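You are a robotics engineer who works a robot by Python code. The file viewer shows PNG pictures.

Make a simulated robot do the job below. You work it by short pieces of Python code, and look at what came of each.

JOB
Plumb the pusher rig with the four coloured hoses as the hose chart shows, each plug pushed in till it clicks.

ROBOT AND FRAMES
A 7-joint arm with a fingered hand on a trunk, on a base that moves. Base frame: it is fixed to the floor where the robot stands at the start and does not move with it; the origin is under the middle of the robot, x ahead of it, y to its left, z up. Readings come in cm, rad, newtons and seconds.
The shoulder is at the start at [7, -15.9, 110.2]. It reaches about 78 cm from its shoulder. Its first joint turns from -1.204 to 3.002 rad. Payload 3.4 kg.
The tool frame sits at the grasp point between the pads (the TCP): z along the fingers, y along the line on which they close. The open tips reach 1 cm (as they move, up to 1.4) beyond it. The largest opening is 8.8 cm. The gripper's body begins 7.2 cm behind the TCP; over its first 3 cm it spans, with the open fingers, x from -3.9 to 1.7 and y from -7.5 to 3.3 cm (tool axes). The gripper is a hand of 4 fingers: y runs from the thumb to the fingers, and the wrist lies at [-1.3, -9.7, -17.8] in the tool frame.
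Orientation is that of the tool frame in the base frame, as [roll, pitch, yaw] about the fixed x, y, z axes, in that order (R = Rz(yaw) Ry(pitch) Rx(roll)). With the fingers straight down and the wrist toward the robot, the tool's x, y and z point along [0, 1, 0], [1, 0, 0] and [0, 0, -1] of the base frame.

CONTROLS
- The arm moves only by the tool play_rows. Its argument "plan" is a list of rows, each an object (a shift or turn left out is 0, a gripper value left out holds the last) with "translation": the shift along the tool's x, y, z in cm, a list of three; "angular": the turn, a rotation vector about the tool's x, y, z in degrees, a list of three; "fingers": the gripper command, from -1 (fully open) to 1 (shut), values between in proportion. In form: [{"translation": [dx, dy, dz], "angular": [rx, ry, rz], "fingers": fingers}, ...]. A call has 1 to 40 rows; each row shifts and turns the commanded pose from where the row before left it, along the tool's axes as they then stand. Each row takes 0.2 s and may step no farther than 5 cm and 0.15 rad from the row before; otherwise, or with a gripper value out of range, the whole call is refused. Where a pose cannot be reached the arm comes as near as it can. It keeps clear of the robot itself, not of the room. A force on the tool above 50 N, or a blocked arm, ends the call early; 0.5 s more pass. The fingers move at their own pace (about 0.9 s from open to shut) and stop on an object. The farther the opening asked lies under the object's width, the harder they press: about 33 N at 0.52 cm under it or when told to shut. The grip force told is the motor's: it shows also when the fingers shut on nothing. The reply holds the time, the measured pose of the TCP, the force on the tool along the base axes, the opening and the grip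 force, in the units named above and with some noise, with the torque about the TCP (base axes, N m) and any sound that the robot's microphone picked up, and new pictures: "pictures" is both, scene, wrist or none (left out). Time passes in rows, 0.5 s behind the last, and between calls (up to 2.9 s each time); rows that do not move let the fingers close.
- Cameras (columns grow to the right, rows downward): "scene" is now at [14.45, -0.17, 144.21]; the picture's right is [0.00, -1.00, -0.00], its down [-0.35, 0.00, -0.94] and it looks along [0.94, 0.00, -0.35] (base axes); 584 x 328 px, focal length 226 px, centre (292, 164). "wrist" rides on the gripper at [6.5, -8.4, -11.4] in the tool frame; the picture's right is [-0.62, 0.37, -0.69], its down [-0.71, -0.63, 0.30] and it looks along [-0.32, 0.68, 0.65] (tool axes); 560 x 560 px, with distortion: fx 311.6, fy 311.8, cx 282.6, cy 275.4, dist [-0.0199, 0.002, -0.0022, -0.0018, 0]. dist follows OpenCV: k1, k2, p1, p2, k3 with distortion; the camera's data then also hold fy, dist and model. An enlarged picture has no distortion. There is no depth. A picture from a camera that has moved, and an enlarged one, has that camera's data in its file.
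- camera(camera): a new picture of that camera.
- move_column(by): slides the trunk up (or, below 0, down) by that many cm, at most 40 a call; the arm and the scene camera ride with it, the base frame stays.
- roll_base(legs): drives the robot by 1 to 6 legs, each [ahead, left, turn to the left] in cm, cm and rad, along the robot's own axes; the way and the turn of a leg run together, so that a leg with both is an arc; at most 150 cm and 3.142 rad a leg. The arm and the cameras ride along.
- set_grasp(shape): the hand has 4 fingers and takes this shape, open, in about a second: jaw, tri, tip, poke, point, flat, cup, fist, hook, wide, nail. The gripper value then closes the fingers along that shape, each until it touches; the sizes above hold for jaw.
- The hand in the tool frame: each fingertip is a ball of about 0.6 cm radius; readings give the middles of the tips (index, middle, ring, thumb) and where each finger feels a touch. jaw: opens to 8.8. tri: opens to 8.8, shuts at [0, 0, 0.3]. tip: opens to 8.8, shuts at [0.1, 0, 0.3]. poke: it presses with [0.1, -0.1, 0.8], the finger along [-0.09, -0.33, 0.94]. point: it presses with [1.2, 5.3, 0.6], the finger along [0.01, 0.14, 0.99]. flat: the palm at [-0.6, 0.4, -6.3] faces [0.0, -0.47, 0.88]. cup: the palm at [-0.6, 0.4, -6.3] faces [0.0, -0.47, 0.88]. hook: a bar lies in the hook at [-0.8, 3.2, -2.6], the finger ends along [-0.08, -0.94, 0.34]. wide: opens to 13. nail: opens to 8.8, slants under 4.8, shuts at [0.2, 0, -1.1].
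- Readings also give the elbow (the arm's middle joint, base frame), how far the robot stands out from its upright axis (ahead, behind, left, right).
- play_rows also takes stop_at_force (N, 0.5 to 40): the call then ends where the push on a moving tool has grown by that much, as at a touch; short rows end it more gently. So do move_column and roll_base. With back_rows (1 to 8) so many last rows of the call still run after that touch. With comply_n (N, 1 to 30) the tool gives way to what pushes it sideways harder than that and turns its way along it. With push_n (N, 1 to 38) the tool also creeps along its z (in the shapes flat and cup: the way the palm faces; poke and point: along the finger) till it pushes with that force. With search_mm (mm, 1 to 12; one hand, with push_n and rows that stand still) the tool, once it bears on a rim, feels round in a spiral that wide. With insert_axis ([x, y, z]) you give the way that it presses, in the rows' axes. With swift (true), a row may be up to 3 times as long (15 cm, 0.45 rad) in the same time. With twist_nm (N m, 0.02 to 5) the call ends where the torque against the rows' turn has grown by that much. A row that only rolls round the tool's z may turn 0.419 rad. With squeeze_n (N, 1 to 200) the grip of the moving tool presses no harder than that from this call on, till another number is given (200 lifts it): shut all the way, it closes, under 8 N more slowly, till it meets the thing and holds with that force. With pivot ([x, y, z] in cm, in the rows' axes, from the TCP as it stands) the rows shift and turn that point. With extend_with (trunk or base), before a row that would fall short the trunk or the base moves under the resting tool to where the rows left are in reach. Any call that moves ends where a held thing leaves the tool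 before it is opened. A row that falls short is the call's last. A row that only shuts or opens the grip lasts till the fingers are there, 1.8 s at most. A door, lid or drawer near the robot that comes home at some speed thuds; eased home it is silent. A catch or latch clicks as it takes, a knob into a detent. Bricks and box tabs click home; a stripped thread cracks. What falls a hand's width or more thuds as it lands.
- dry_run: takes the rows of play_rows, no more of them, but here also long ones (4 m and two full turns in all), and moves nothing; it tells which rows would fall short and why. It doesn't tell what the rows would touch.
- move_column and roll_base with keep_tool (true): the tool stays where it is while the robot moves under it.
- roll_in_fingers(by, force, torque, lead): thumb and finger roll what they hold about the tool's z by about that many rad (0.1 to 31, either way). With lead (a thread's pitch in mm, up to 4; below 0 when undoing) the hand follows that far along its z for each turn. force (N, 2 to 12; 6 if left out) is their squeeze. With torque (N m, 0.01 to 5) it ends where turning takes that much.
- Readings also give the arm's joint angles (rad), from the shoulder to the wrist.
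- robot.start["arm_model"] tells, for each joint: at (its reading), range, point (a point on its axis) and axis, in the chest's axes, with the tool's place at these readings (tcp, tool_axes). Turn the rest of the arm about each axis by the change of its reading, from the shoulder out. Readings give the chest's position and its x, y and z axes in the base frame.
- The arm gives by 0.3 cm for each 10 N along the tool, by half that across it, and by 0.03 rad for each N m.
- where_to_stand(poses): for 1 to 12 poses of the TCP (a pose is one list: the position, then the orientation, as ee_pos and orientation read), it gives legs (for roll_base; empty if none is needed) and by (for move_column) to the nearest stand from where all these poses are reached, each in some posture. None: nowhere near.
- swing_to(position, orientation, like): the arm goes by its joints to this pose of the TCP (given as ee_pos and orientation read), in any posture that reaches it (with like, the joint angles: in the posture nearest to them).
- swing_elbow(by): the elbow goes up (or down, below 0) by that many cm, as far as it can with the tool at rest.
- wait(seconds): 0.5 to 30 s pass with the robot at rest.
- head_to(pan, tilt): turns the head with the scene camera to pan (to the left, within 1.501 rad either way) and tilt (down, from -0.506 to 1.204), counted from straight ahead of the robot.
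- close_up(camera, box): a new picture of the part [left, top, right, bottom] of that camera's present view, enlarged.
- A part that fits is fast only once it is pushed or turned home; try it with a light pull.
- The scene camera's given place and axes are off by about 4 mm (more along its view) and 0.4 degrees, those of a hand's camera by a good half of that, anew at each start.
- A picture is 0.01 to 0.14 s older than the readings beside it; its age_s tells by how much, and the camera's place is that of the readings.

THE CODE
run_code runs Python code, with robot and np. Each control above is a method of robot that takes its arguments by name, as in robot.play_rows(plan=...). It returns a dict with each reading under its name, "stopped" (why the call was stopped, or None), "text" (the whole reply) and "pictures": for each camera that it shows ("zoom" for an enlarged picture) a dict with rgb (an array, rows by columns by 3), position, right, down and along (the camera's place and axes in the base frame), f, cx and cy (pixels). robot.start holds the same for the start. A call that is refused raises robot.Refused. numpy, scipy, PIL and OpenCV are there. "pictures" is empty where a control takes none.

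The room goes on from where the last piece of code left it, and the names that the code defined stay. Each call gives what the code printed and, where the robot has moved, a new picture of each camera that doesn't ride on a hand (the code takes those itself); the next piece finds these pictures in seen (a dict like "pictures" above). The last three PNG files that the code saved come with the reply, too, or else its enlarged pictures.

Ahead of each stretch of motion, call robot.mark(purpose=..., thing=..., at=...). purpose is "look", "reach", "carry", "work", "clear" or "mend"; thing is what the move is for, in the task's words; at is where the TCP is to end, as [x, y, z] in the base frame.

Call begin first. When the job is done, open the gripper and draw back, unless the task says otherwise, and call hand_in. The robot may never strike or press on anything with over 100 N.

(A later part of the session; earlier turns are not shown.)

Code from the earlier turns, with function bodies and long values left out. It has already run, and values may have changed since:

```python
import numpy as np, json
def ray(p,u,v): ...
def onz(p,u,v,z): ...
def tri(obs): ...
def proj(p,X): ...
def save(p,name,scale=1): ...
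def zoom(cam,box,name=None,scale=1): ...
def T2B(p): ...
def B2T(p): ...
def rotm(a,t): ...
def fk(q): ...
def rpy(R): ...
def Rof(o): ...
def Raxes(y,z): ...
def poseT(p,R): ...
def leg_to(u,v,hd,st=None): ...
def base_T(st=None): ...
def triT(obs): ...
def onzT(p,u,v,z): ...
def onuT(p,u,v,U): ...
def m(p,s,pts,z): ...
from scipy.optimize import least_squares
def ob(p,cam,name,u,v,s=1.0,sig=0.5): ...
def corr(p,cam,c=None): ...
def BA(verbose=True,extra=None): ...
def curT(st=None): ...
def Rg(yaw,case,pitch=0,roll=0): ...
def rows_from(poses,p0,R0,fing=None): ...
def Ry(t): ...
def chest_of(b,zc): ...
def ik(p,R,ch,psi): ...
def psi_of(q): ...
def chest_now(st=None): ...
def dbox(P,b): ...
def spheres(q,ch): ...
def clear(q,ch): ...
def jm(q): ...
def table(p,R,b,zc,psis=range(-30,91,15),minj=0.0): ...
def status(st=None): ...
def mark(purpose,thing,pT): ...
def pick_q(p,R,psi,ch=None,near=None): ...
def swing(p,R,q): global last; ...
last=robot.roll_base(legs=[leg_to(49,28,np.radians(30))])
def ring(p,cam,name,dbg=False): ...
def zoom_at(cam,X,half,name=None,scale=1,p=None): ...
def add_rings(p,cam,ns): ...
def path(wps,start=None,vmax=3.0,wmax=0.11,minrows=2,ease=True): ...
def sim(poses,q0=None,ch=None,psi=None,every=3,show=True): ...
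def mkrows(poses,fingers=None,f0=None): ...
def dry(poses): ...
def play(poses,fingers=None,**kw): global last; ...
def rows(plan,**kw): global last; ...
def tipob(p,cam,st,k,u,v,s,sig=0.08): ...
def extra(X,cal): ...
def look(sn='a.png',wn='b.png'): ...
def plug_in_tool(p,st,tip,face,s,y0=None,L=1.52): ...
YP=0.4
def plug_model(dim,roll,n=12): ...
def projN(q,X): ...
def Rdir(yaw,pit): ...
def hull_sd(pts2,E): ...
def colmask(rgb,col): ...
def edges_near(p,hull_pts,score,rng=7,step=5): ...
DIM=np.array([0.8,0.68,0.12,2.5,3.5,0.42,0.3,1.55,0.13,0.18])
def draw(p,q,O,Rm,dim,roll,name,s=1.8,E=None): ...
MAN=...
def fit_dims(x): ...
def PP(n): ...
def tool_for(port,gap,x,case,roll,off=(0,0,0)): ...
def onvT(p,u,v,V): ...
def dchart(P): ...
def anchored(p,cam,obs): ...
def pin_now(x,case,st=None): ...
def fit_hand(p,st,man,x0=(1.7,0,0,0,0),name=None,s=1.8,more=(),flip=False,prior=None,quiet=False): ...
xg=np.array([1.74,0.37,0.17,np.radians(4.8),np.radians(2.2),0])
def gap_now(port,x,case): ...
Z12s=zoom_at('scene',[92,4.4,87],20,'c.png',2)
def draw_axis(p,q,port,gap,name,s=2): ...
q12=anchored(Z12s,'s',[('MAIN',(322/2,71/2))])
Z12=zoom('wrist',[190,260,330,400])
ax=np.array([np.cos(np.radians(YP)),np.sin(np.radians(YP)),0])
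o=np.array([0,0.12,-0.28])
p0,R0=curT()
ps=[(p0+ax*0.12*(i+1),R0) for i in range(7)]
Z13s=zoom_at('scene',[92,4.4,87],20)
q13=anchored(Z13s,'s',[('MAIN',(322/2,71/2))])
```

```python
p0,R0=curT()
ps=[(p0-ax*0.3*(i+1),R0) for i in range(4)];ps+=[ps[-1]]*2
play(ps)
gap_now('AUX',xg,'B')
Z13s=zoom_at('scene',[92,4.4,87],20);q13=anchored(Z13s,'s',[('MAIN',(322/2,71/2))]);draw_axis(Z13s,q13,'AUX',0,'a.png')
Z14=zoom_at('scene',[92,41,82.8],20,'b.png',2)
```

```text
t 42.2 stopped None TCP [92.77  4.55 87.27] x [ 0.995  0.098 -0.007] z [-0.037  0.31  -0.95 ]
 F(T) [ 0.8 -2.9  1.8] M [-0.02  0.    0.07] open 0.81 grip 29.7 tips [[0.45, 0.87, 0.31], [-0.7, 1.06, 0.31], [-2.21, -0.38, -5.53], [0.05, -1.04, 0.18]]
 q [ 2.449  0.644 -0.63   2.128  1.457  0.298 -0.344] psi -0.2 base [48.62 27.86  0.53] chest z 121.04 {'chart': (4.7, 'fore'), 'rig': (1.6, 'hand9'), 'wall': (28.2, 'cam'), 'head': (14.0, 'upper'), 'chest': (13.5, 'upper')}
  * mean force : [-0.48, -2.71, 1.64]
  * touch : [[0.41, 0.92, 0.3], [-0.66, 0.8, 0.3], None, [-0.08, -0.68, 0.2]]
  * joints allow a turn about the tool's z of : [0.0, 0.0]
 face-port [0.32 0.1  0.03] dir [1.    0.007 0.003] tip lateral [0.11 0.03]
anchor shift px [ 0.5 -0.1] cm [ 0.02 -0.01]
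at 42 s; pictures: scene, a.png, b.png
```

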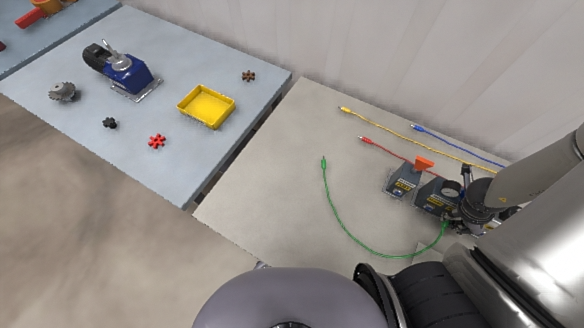

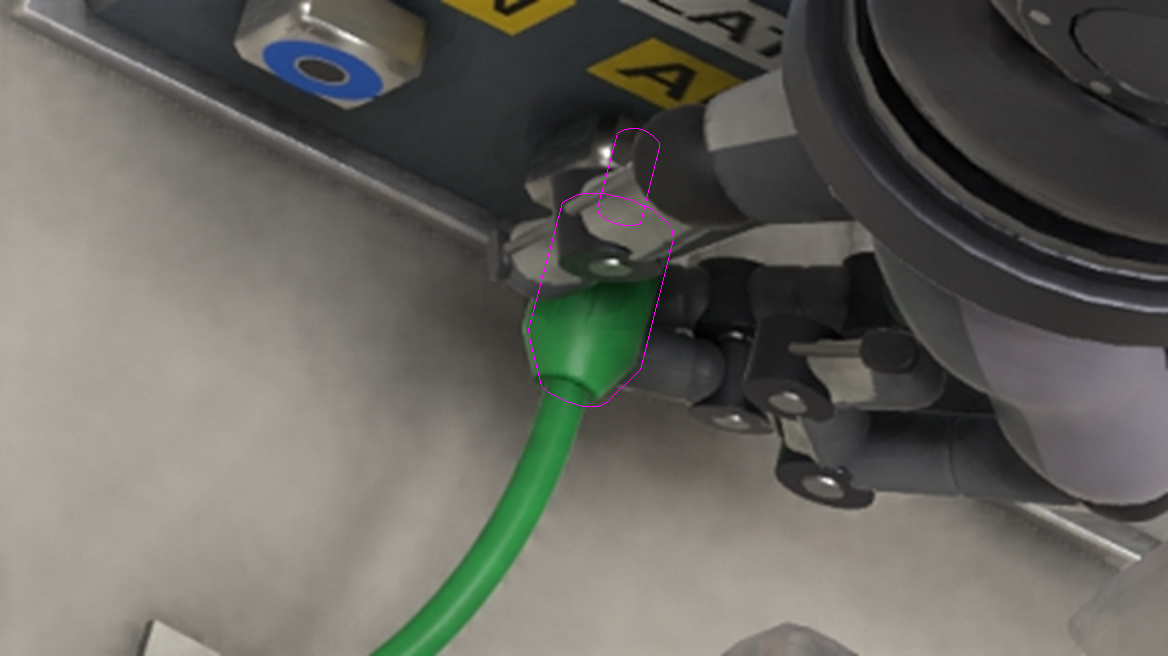

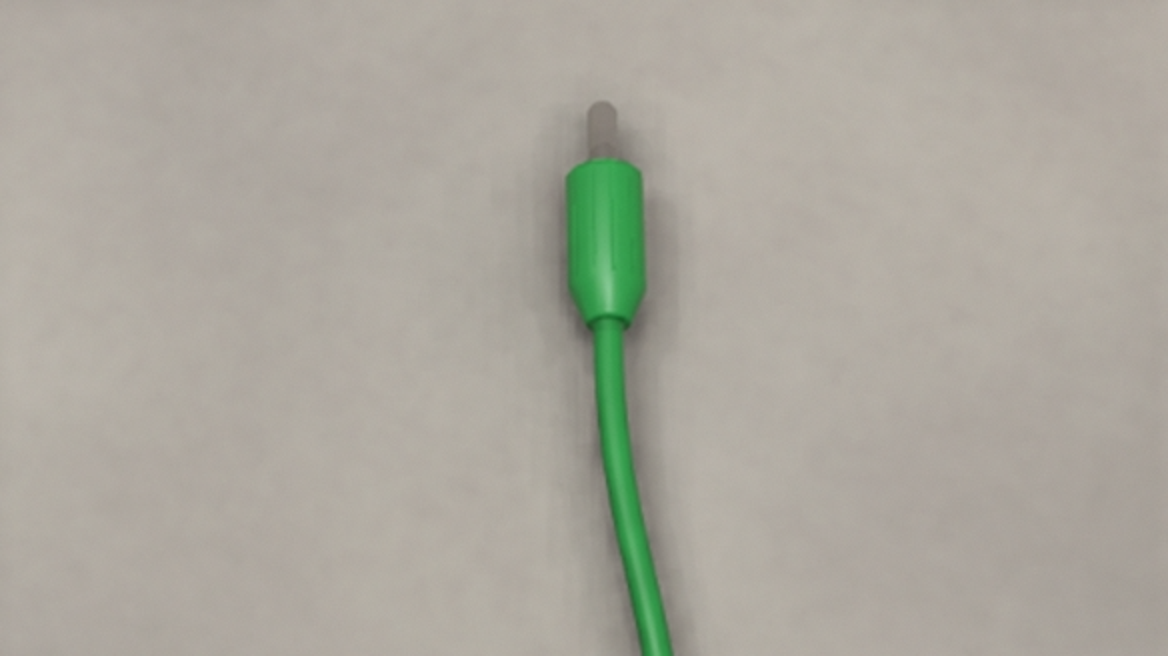

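```python
p0,R0=curT()
ps=[(p0-ax*0.15*(i+1),R0) for i in range(5)]
play(ps,stop_at_force=4)
Z13s=zoom_at('scene',[92,4.4,87],20);q13=anchored(Z13s,'s',[('MAIN',(322/2,71/2))]);draw_axis(Z13s,q13,'AUX',0,'a.png')
def fit_flat(p,cam,man,s,O0,yaw0,z=82.75,name=None):
    q=corr(p,cam)
    def f(x):
        r=[]
        for M,E in zip(plug_model(DIM,x[3]),man):
            if len(E): r+=list(hull_sd(projN(q,np.array([x[0],x[1],z])+M@Rdir(x[2],0).T),np.array(E)/s))
        return np.array(r+[x[3]*0.1])
    b=least_squares(f,[O0[0],O0[1],np.radians(yaw0),0.1]);print('cost',round(b.cost,1),'face',b.x[:2].round(2),'yaw',np.degrees(b.x[2]).round(1))
    if name: draw(p,q,np.array([b.x[0],b.x[1],z]),Rdir(b.x[2],0),DIM,b.x[3],name,s)
    return np.array([b.x[0],b.x[1],z]),np.degrees(b.x[2])
a=m(corr(Z14,'s'),2,dict(tip=(602,104),rear=(608,322)),82.75);print(a)
d=a['tip']-a['rear'];print(np.degrees(np.arctan2(d[1],d[0])),np.linalg.norm(d))
```

```text
t 43.5 stopped stopped in row 4: the force on the tool changed by as much as was asked; the commanded pose now lies on the row's line, as far along as the tool got TCP [92.61  4.55 87.31] x [ 0.995  0.104 -0.002] z [-0.034  0.31  -0.95 ]
 F(T) [ 1.7  0.2 -0.8] M [ 0.01 -0.03  0.1 ] open 0.82 grip 30.3 tips [[0.44, 0.98, 0.29], [-0.73, 1.03, 0.31], [-2.21, -0.38, -5.53], [0.05, -1.04, 0.18]]
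 q [ 2.454  0.644 -0.637  2.135  1.426  0.293 -0.319] psi -0.3 base [48.59 27.86  0.52] chest z 121.04 {'chart': (4.6, 'fore'), 'rig': (1.7, 'hand9'), 'wall': (28.4, 'cam'), 'head': (14.0, 'upper'), 'chest': (13.5, 'upper')}
  * touch : [[0.42, 0.84, 0.36], [-0.77, 0.67, 0.36], None, [0.01, -0.67, 0.23]]
  * joints allow a turn about the tool's z of : [0.0, 0.0]
  * stopped in row 4 : the force on the tool changed by as much as was asked; the commanded pose now lies on the row's line, as far along as the tool got
anchor shift px [ 0.6 -0.3] cm [ 0.02 -0.01]
{'tip': array([96.77979576, 42.98911997, 82.75      ]), 'rear': array([92.38284874, 40.65519009, 82.75      ])}
27.95967160181328 4.977988724295321
at 44 s; pictures: scene, a.png
```

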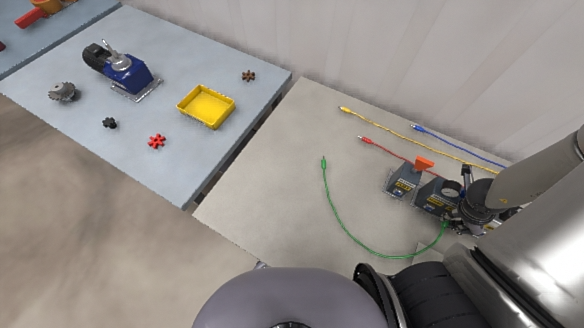

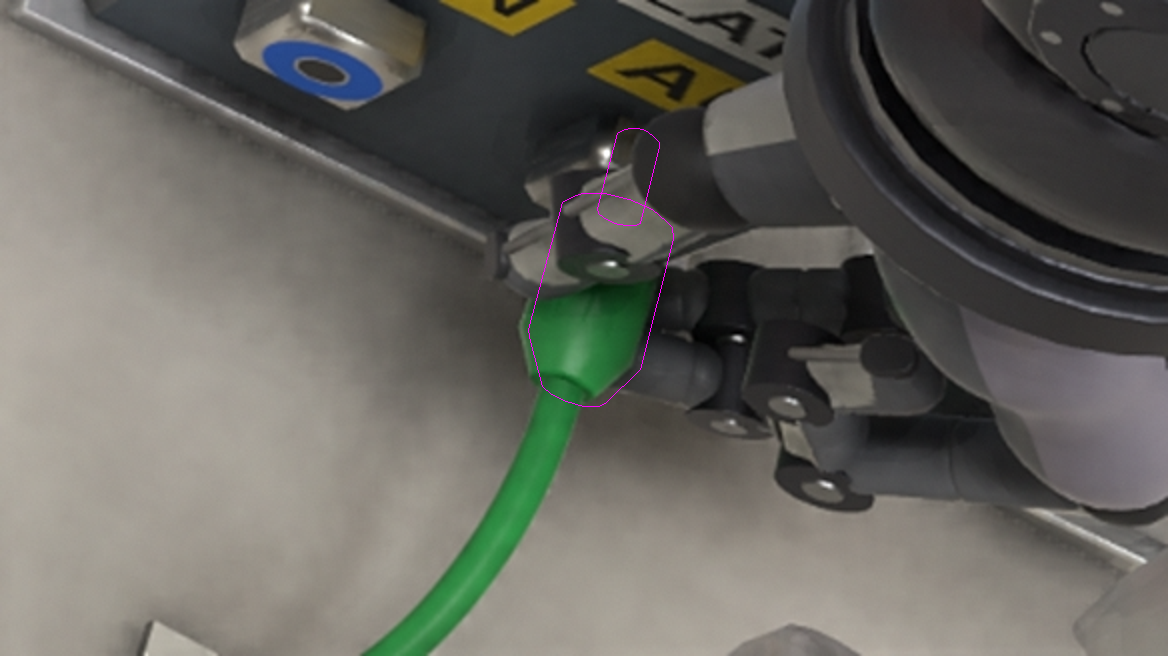

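```python
d=a['tip']-a['rear'];d/=np.linalg.norm(d);yaw2=np.degrees(np.arctan2(d[1],d[0]));g2=a['tip']-(1.6+1.65)*d;print(g2,yaw2)
p0,R0=curT()
up=p0-R0[:,2]*5.5+[-0.8,0,0]
ps=[(p0,R0)]*2+path([(up,R0),([89.5,20,95],Rg(8,'B',0,8)),([92.5,37,92],Rg(24,'B')),([g2[0],g2[1],87],Rg(yaw2,'B')),([g2[0],g2[1],85],Rg(yaw2,'B'))],vmax=3.6);print(len(ps));sim(ps);dry(ps)
```

```text
[93.90914285 41.46535756 82.75      ] 27.95967160181328
18
   2 [92.4  3.6 89.5] [ 2.55  0.61 -0.72  2.17  1.55  0.28 -0.48] psi -1 step 0.17 jm 0.35 chart (4.9, 'fore') rig (2.2, 'hand4')
   5 [91.   6.3 94. ] [ 2.68  0.45 -0.68  2.33  1.62  0.38 -0.48] psi 1 step 0.15 jm 0.18 chart (4.3, 'hand5') rig (3.7, 'hand9')
   8 [89.5 18.7 95. ] [ 2.58  0.23 -0.16  2.4   1.88  0.63 -0.22] psi 6 step 0.18 jm 0.12 chart (10.0, 'hand2') rig (5.4, 'hand9')
   11 [90.6 29.2 94.1] [ 2.41  0.06  0.18  2.18  2.06  0.83 -0.22] psi 10 step 0.1 jm 0.33 chart (19.3, 'upper') rig (5.8, 'hand9')
   14 [92.9 38.3 91.3] [ 2.18 -0.1   0.32  1.83  2.11  0.99 -0.32] psi 12 step 0.12 jm 0.3 chart (19.3, 'upper') rig (13.0, 'hand9')
   17 [93.9 41.5 85. ] [ 1.95 -0.18  0.29  1.59  2.08  0.98 -0.33] psi 13 step 0.04 jm 0.22 chart (19.3, 'upper') rig (16.1, 'hand9')
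  worst {'chart': (4.3, 'hand5', 5), 'rig': (1.7, 'hand9', 0), 'wall': (28.4, 'cam', 0), 'head': (10.3, 'upper', 10), 'chest': (6.3, 'upper', 17)} max step 0.2 min jm 0.09
dry: every row is in reach
at 44 s; pictures: scene
```

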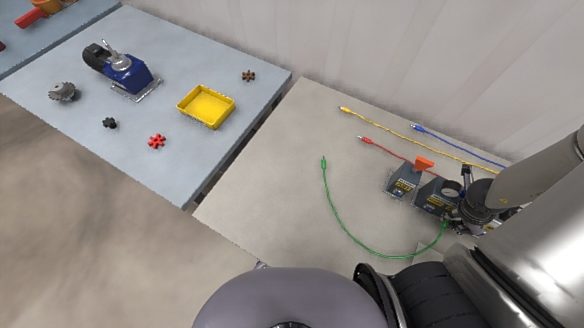

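```python
mark('clear','green plug in REGULATOR AUX',up)
play([(p0,R0)]*2+path([(up,R0)],vmax=3),fingers=0.22)
Z15s=zoom_at('scene',[92,4.4,87],20);q15=anchored(Z15s,'s',[('MAIN',(322/2,71/2))]);draw_axis(Z15s,q15,'AUX',0,'a.png')
Z15=zoom_at('scene',[92,41,82.8],20,'b.png',2)
```

```text
t 46.1 stopped None TCP [91.78  2.88 92.46] x [ 0.995  0.101 -0.002] z [-0.034  0.312 -0.949]
 F(T) [-0.3  0.2  0.3] M [-0.03  0.01  0.01] open 3.55 grip 0.1 tips [[0.69, 2.31, 0.37], [-0.71, 2.31, 0.34], [-2.09, -0.63, -4.69], [-0.08, -2.38, 0.17]]
 q [ 2.695  0.574 -0.796  2.211  1.731  0.323 -0.716] psi 2.0 base [48.6  27.86  0.52] chest z 121.04 {'chart': (5.0, 'hand5'), 'rig': (3.0, 'hand9'), 'wall': (29.1, 'cam'), 'head': (13.2, 'upper'), 'chest': (13.3, 'upper')}
  * joints allow a turn about the tool's z of : [2.269, 0.0]
anchor shift px [ 0.5 -0.7] cm [ 0.02 -0.03]
at 46 s; pictures: scene, a.png, b.png
```

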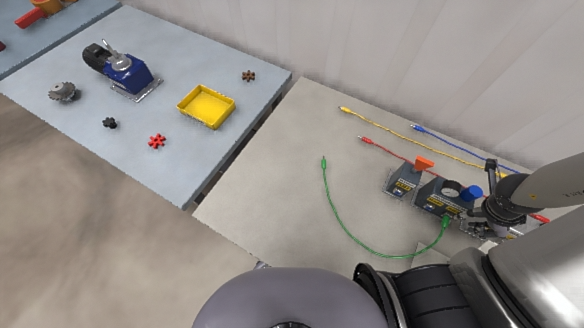

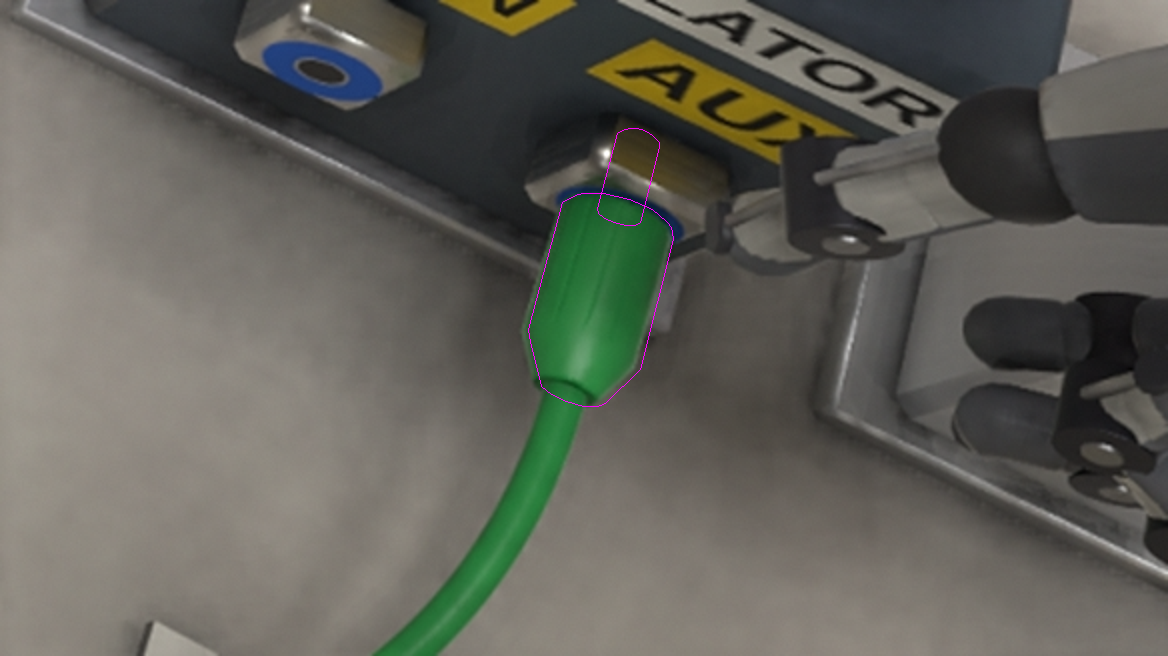

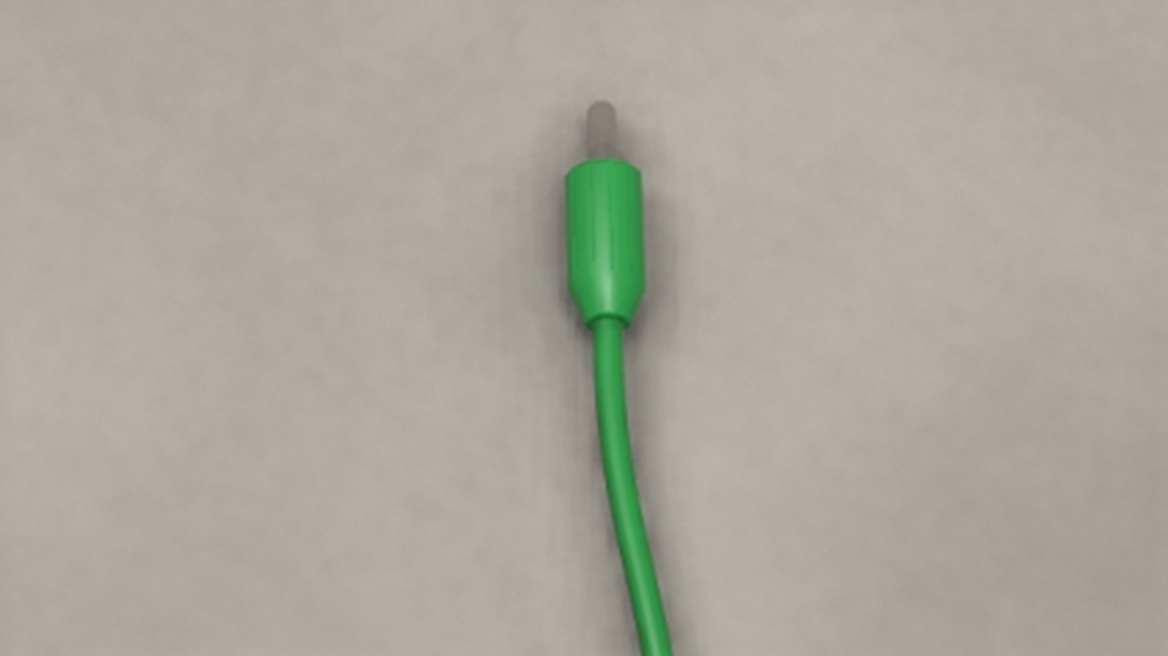

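```python
mark('reach','green hose, second plug',[g2[0],g2[1],83.15])
ps=path([([89.8,10,95],Rg(5,'B',0,14)),([89.8,21,95],Rg(10,'B',0,8)),([92.5,37,92],Rg(24,'B')),([g2[0],g2[1],87.5],Rg(yaw2,'B')),([g2[0],g2[1],84.9],Rg(yaw2,'B'))],vmax=3.8);print(len(ps));sim(ps);dry(ps)
play(ps)
Z16=zoom('wrist',[150,240,350,440],'a.png',1.8);st16=last
```

```text
14
   2 [89.8 10.8 95. ] [ 2.65  0.3  -0.54  2.41  1.76  0.39 -0.4 ] psi -1 step 0.14 jm 0.1 chart (5.2, 'hand3') rig (5.0, 'hand9')
   5 [89.8 21.4 95. ] [ 2.54  0.13 -0.09  2.36  1.99  0.62 -0.26] psi 4 step 0.14 jm 0.15 chart (12.3, 'hand2') rig (5.2, 'hand9')
   8 [91.3 32.1 93.6] [ 2.36 -0.04  0.21  2.09  2.14  0.84 -0.29] psi 7 step 0.12 jm 0.36 chart (19.4, 'upper') rig (7.6, 'hand9')
   11 [93.8 41.1 88.7] [ 2.08 -0.19  0.29  1.68  2.16  0.98 -0.38] psi 10 step 0.15 jm 0.21 chart (19.4, 'upper') rig (15.7, 'hand9')
   13 [93.9 41.5 84.9] [ 1.96 -0.22  0.25  1.59  2.13  0.94 -0.36] psi 10 step 0.05 jm 0.18 chart (19.4, 'upper') rig (16.1, 'hand9')
  worst {'chart': (4.0, 'hand3', 1), 'rig': (4.1, 'hand9', 0), 'wall': (29.9, 'cam', 0), 'head': (9.7, 'upper', 6), 'chest': (5.9, 'upper', 13)} max step 0.16 min jm 0.09
dry: every row is in reach
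t 49.8 stopped None TCP [94.21 41.2  84.77] x [ 0.886  0.463 -0.004] z [-0.003 -0.002 -1.   ]
 F(T) [-0.4  0.4 -0.1] M [-0.01  0.04  0.04] open 3.55 grip 0.1 tips [[0.69, 2.31, 0.37], [-0.71, 2.31, 0.34], [-2.09, -0.63, -4.69], [-0.08, -2.38, 0.17]]
 q [ 1.943 -0.195  0.265  1.578  2.115  0.963 -0.358] psi 11.0 base [48.6  27.86  0.52] chest z 121.06 {'chart': (19.5, 'upper'), 'rig': (16.2, 'hand9'), 'wall': (31.2, 'cam'), 'head': (13.1, 'upper'), 'chest': (6.1, 'upper')}
  * joints allow a turn about the tool's z of : [4.189, -0.524]
at 50 s; pictures: scene, a.png
```

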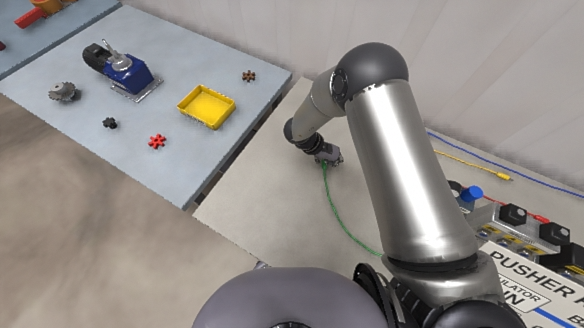

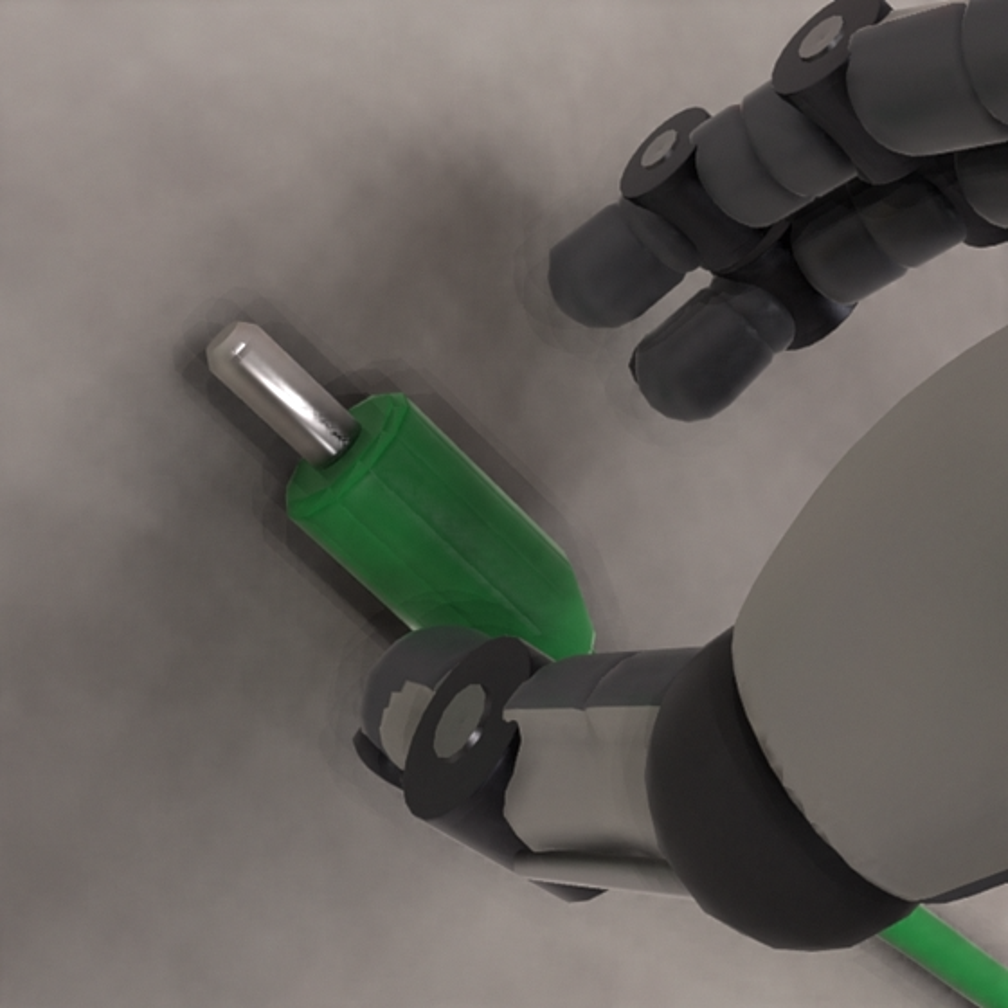

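```python
O,yw=fit_flat(Z16,'w',([(286,490),(287,514),(350,572),(411,630),(385,393),(405,396),(485,478),(568,561),(595,636),(352,407),(301,461)],[(206,352),(212,372),(258,417),(303,461),(258,325),(305,369),(349,410),(237,321)]),1.8,g2+1.65*d,yaw2)
def grip_pose(O,yw,case,back=1.65,z=83.12,pitch=0,roll=0):
    dd=np.array([np.cos(np.radians(yw)),np.sin(np.radians(yw)),0]);R=Rg(yw,case,pitch,roll);c=np.array([O[0],O[1],z-0.3])-back*dd
    return c-R@[0,0.05,0.3],R
pg,Rgp=grip_pose(O,yw,'B');print(pg)
ps=path([(pg+[0,0,0.8],Rgp),(pg,Rgp)],vmax=0.8,ease=False)
play(ps+[ps[-1]],stop_at_force=3)
Z17=zoom('wrist',[150,240,350,440],'a.png',1.8)
```

```text
cost 3.0 face [95.34 42.3 ] yaw 27.8
[93.860469   41.57373904 83.12      ]
t 51.0 stopped None TCP [93.78 41.79 83.  ] x [ 0.883  0.469 -0.007] z [-0.006 -0.004 -1.   ]
 F(T) [ 0.3 -0.2 -0.8] M [-0.01 -0.01  0.01] open 3.55 grip 0.0 tips [[0.69, 2.31, 0.37], [-0.71, 2.31, 0.34], [-2.09, -0.63, -4.69], [-0.08, -2.38, 0.17]]
 q [ 1.88  -0.178  0.291  1.539  2.054  0.984 -0.323] psi 14.2 base [48.6  27.86  0.52] chest z 121.06 {'chart': (19.3, 'upper'), 'rig': (16.6, 'hand9'), 'wall': (31.7, 'cam'), 'head': (13.5, 'upper'), 'chest': (6.2, 'upper')}
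  * joints allow a turn about the tool's z of : [4.189, -2.443]
at 51 s; pictures: scene, a.png
```

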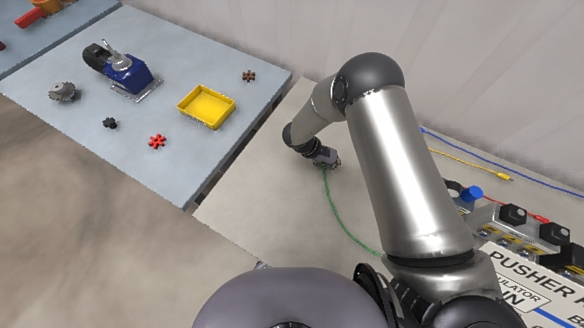

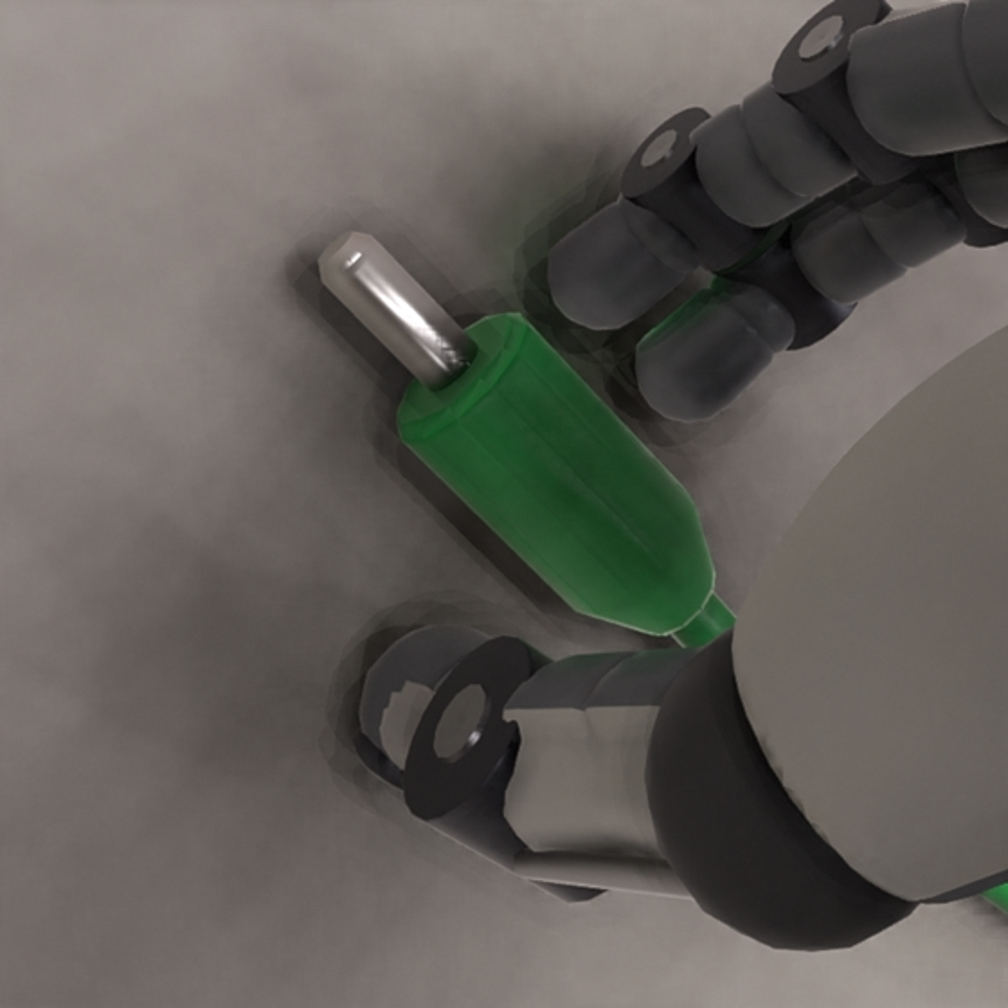

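```python
rows([{'translation':[-0.03,0.15,-0.1],'fingers':0.45},{'fingers':1.0}],squeeze_n=18)
xn=np.array([1.7,0.15,0.1,0,0,0])
mark('carry','green hose, plug for BLOWER AIR',tool_for('AIR',0,xn,'B',0)[0])
p0,R0=curT()
ps=path([(p0+[-0.5,-0.3,3],R0),([90,31,88.5],Rg(14,'B')),([88.5,21,87.6],Rg(2,'B')),tool_for('AIR',3.4,xn,'B',0)],vmax=3);print(len(ps));sim(ps);d=dry(ps)
assert last['opening']>0.6 and 'every row' in d['text']
play(ps+[ps[-1]])
S18,W18=look('a.png',None);st18=last
Z18=zoom('wrist',[130,200,310,380],'b.png',1.8)
Z18s=zoom_at('scene',[91,18.3,87],20,'c.png',2)
```

```text
t 52.6 stopped None TCP [93.93 41.57 83.2 ] x [ 0.883  0.469 -0.007] z [-0.006 -0.004 -1.   ]
 F(T) [0.3 0.1 2. ] M [0.   0.02 0.04] open 1.28 grip 17.8 tips [[0.69, 1.04, 0.32], [-0.72, 1.03, 0.26], [-2.05, -0.61, -4.82], [-0.01, -1.29, 0.16]]
 q [ 1.885 -0.175  0.29   1.548  2.053  0.981 -0.323] psi 14.1 base [48.6  27.86  0.52] chest z 121.06 {'chart': (19.3, 'upper'), 'rig': (16.4, 'hand9'), 'wall': (31.7, 'cam'), 'head': (13.5, 'upper'), 'chest': (6.3, 'upper')}
  * touch : [[0.69, 0.57, 0.34], [-0.79, 0.58, 0.42], None, [-0.03, -0.85, 0.23]]
  * joints allow a turn about the tool's z of : [4.189, -2.443]
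11
   2 [92.3 39.  87.5] [ 2.05 -0.12  0.31  1.75  2.09  0.98 -0.26] psi 14 step 0.09 jm 0.28 chart (19.6, 'upper') rig (13.6, 'hand9')
   5 [89.8 29.9 88.5] [ 2.18 -0.03  0.19  2.06  2.06  0.82 -0.07] psi 8 step 0.08 jm 0.37 chart (19.6, 'upper') rig (5.3, 'hand9')
   8 [88.5 21.5 87.7] [ 2.18  0.05 -0.01  2.2   1.97  0.65  0.04] psi 1 step 0.08 jm 0.31 chart (14.7, 'hand2') rig (4.1, 'hand9')
   10 [89.  18.4 87.1] [ 2.16  0.09 -0.1   2.2   1.91  0.6   0.06] psi -2 step 0.03 jm 0.31 chart (13.0, 'hand2') rig (3.3, 'hand4')
  worst {'chart': (13.0, 'hand2', 10), 'rig': (3.3, 'hand4', 10), 'wall': (31.5, 'cam', 10), 'head': (12.0, 'upper', 5), 'chest': (6.4, 'upper', 0)} max step 0.12 min jm 0.24
dry: every row is in reach
t 56.4 stopped None TCP [88.94 18.46 86.91] x [1.    0.008 0.005] z [ 0.005  0.004 -1.   ]
 F(T) [ 0.4  1.4 -0.6] M [-0.05  0.02 -0.04] open 0.93 grip 17.6 tips [[0.78, 0.91, 0.3], [-0.67, 0.9, 0.28], [-2.17, -0.32, -5.59], [-0.01, -1.29, 0.16]]
 q [ 2.157  0.093 -0.087  2.206  1.899  0.604  0.08 ] psi -1.5 base [48.6  27.86  0.52] chest z 121.02 {'chart': (13.0, 'hand2'), 'rig': (3.5, 'hand4'), 'wall': (31.8, 'cam'), 'head': (13.1, 'upper'), 'chest': (9.1, 'upper')}
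  * touch : [[0.77, 0.61, 0.34], [-0.75, 0.49, 0.34], None, [0.02, -0.9, 0.36]]
  * joints allow a turn about the tool's z of : [2.967, -1.047]
at 59 s; pictures: scene, a.png, b.png, c.png
```

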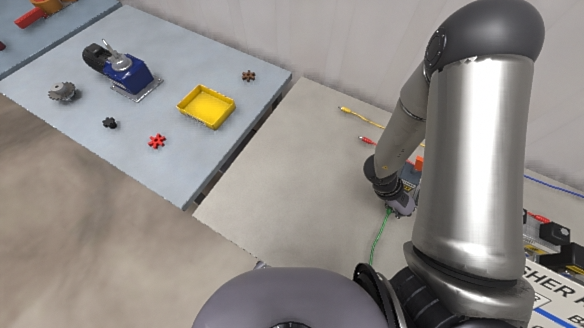

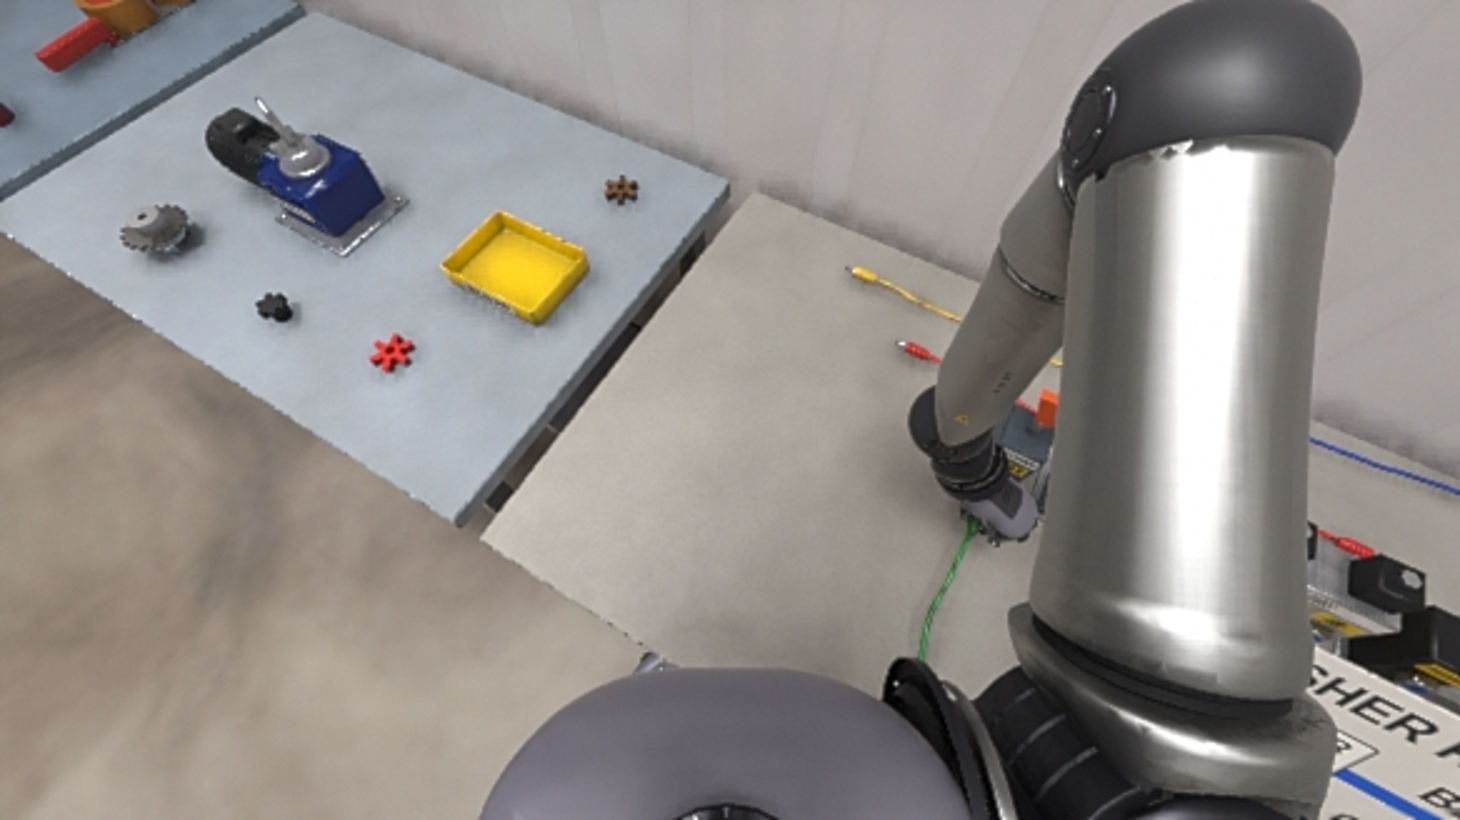

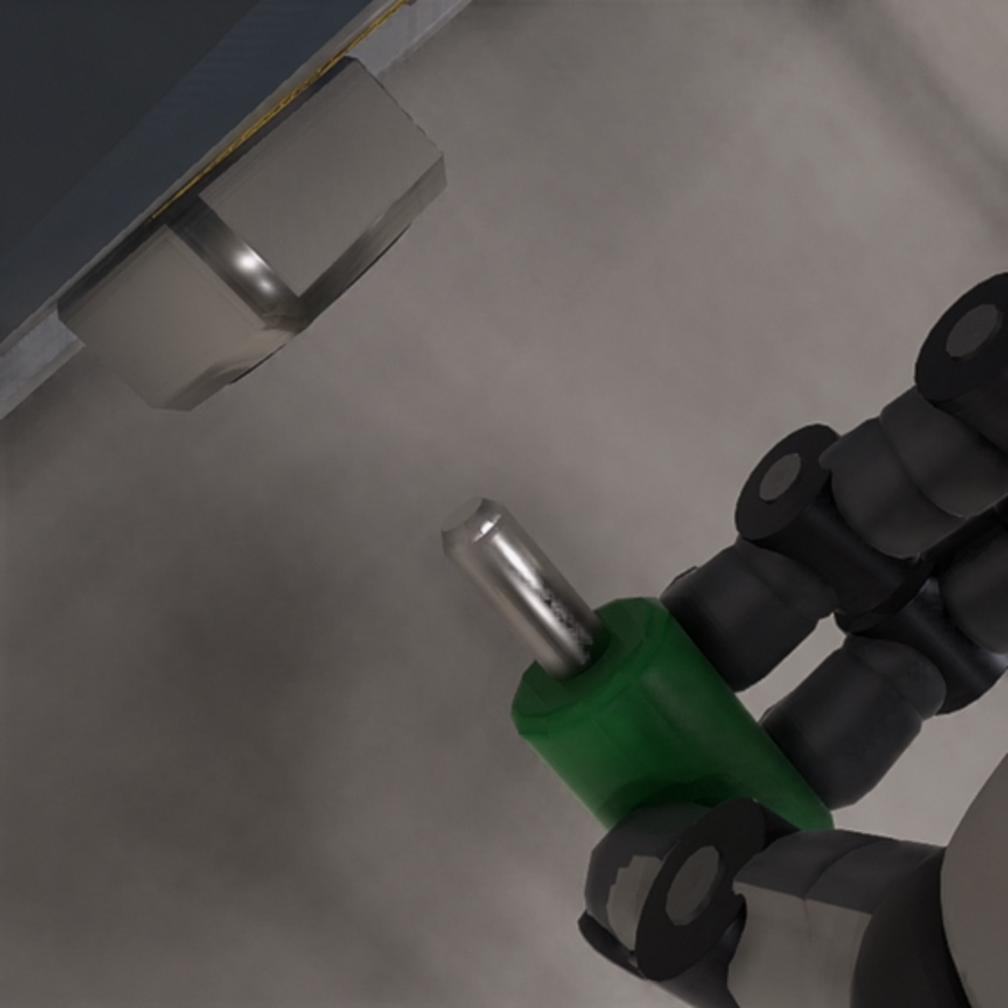

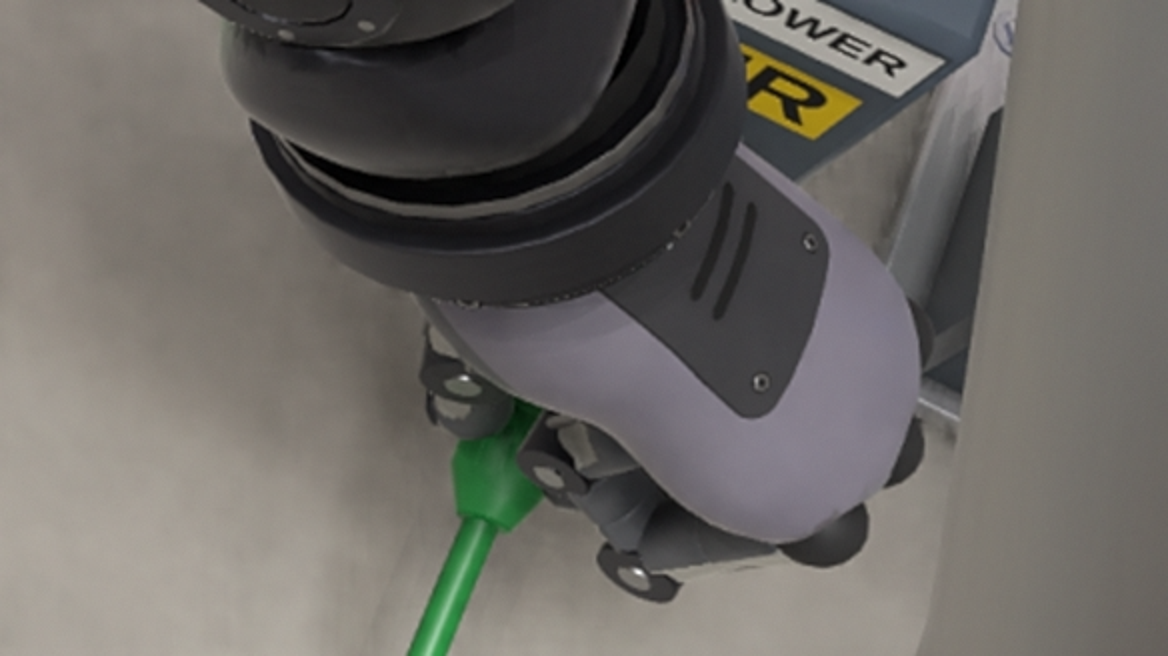

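```python
p18,R18=curT(st18)
MAN['Z18']=([(511,708),(517,733),(560,778),(608,830),(640,597),(660,600),(715,668),(770,736),(831,813),(594,609),(533,663),(522,677)],[(441,530),(445,554),(490,610),(534,658),(501,504),(548,561),(592,613),(482,498),(460,507)])
_=fit_hand(Z18,st18,MAN['Z18'])
qs18=corr(Z18s,'s');qs18['cx']+=0.5;qs18['cy']-=0.6
sv=(qs18,p18,R18,([(452,463),(459,514),(510,531),(528,513),(545,494),(458,440)],[]),2)
x18=fit_hand(Z18,st18,MAN['Z18'],more=[sv],name='a.png')
draw(Z18s,qs18,p18+R18@x18[:3],R18@Rdir(*x18[3:5]),DIM,x18[5],'b.png',2)
print(proj(corr(Z18,'w'),T2B(PP('AIR')))*1.8);gap_now('AIR',x18,'B')
```

```text
cost 8.4 face [ 1.7  -0.04  0.47] yaw,pitch,roll [0.4 6.5 8.3] tip [ 3.29 -0.03  0.29] offs [-0.01  0.  ]
sd [0.03 0.06 0.08 0.67 0.89 2.78]
cost 9.8 face [ 1.69 -0.03  0.49] yaw,pitch,roll [0.3 6.4 7.1] tip [ 3.28 -0.02  0.31] offs [-0.01  0.   -0.01  0.03]
sd [0.03 0.05 0.07 0.64 0.84 2.46]
[323.69362376 307.06994963]
 face-port [-3.49  0.2  -0.52] dir [0.993 0.003 0.117] tip lateral [ 0.21 -0.33]
at 59 s; pictures: a.png, b.png
```

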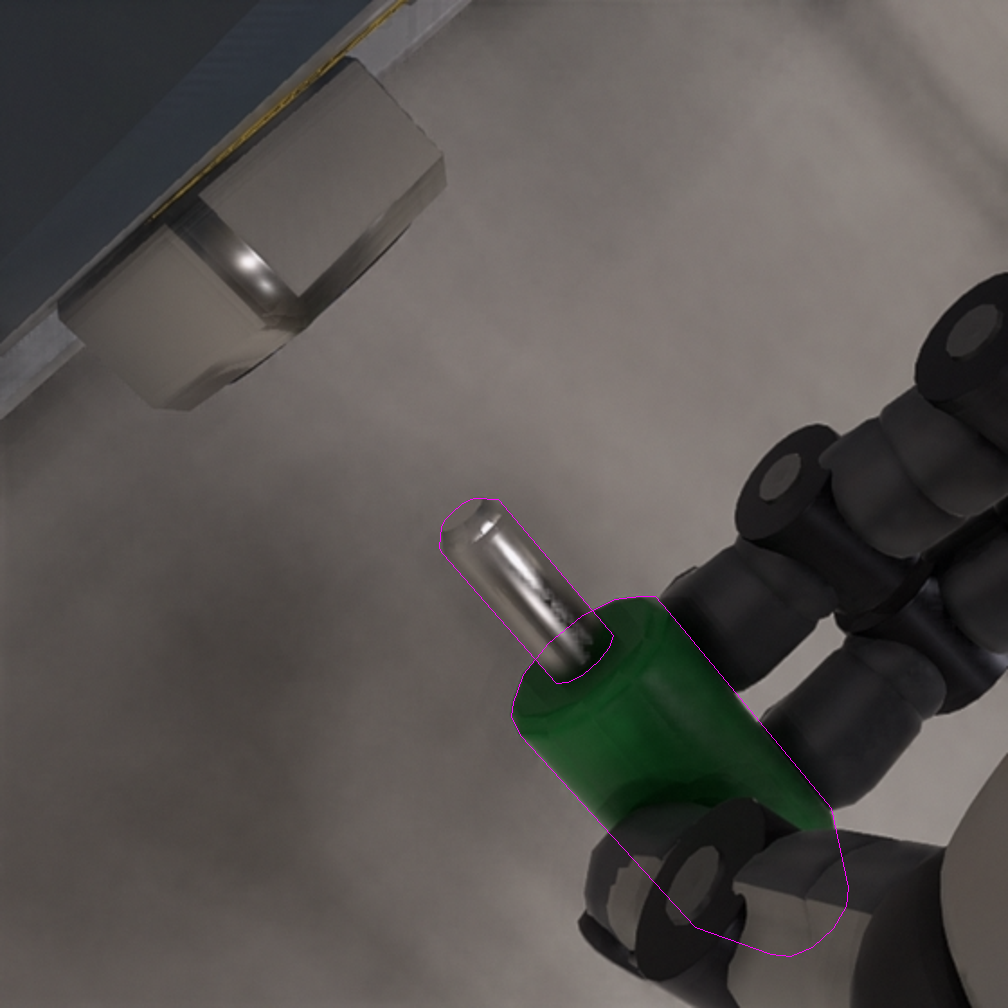

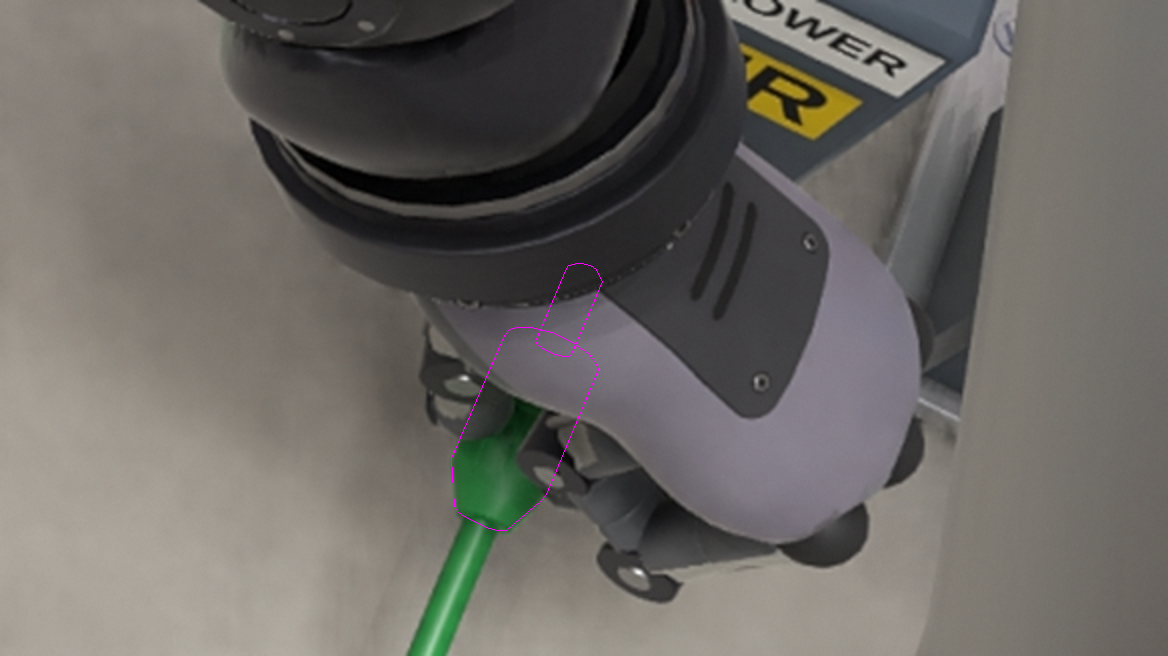

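```python
mark('work','green plug into BLOWER AIR',tool_for('AIR',0,x18,'B',0)[0])
ps=path([tool_for('AIR',2.1,x18,'B',0)],vmax=0.5,wmax=0.05,ease=False)
ps+=[tool_for('AIR',g,x18,'B',0) for g in np.arange(1.9,0.3,-0.2)]
sim(ps+[tool_for('AIR',-0.5,x18,'B',0)],every=20)
play(ps,stop_at_force=5)
g=gap_now('AIR',x18,'B')
Z19=zoom('wrist',[150,220,330,400]);draw_axis(Z19,corr(Z19,'w'),'AIR',g,'b.png',1.8)
```

```text
12 [93.  18.3 87.6] [ 2.17  0.27 -0.07  2.01  2.06  0.8  -0.31] psi 6 step 0.04 jm 0.51 chart (16.0, 'hand2') rig (-0.3, 'hand9')
  worst {'chart': (13.3, 'hand2', 0), 'rig': (-0.3, 'hand9', 12), 'wall': (26.3, 'cam', 12), 'head': (13.2, 'upper', 0), 'chest': (9.5, 'upper', 0)} max step 0.08 min jm 0.33
t 60.7 stopped stopped in row 1: the held thing left the tool; the commanded pose is now the measured one TCP [88.95 18.51 86.94] x [1.    0.008 0.004] z [ 0.004  0.005 -1.   ]
 F(T) [ 0.3 -0.2  0.7] M [-0.01 -0.03  0.03] open 0.0 grip 17.9 tips [[0.64, 0.56, 0.35], [-0.76, -0.18, 0.06], [-2.16, -0.62, -4.61], [0.14, 0.05, 0.13]]
 q [ 2.159  0.096 -0.087  2.206  1.901  0.606  0.075] psi -1.4 base [48.6  27.86  0.52] chest z 121.02 {'chart': (12.9, 'hand2'), 'rig': (3.5, 'hand4'), 'wall': (31.7, 'cam'), 'head': (13.1, 'upper'), 'chest': (9.1, 'upper')}
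  * joints allow a turn about the tool's z of : [2.967, -1.047]
  * stopped in row 1 : the held thing left the tool; the commanded pose is now the measured one
 face-port [-3.48  0.25 -0.49] dir [0.993 0.003 0.116] tip lateral [ 0.25 -0.3 ]
at 61 s; pictures: scene, b.png
```

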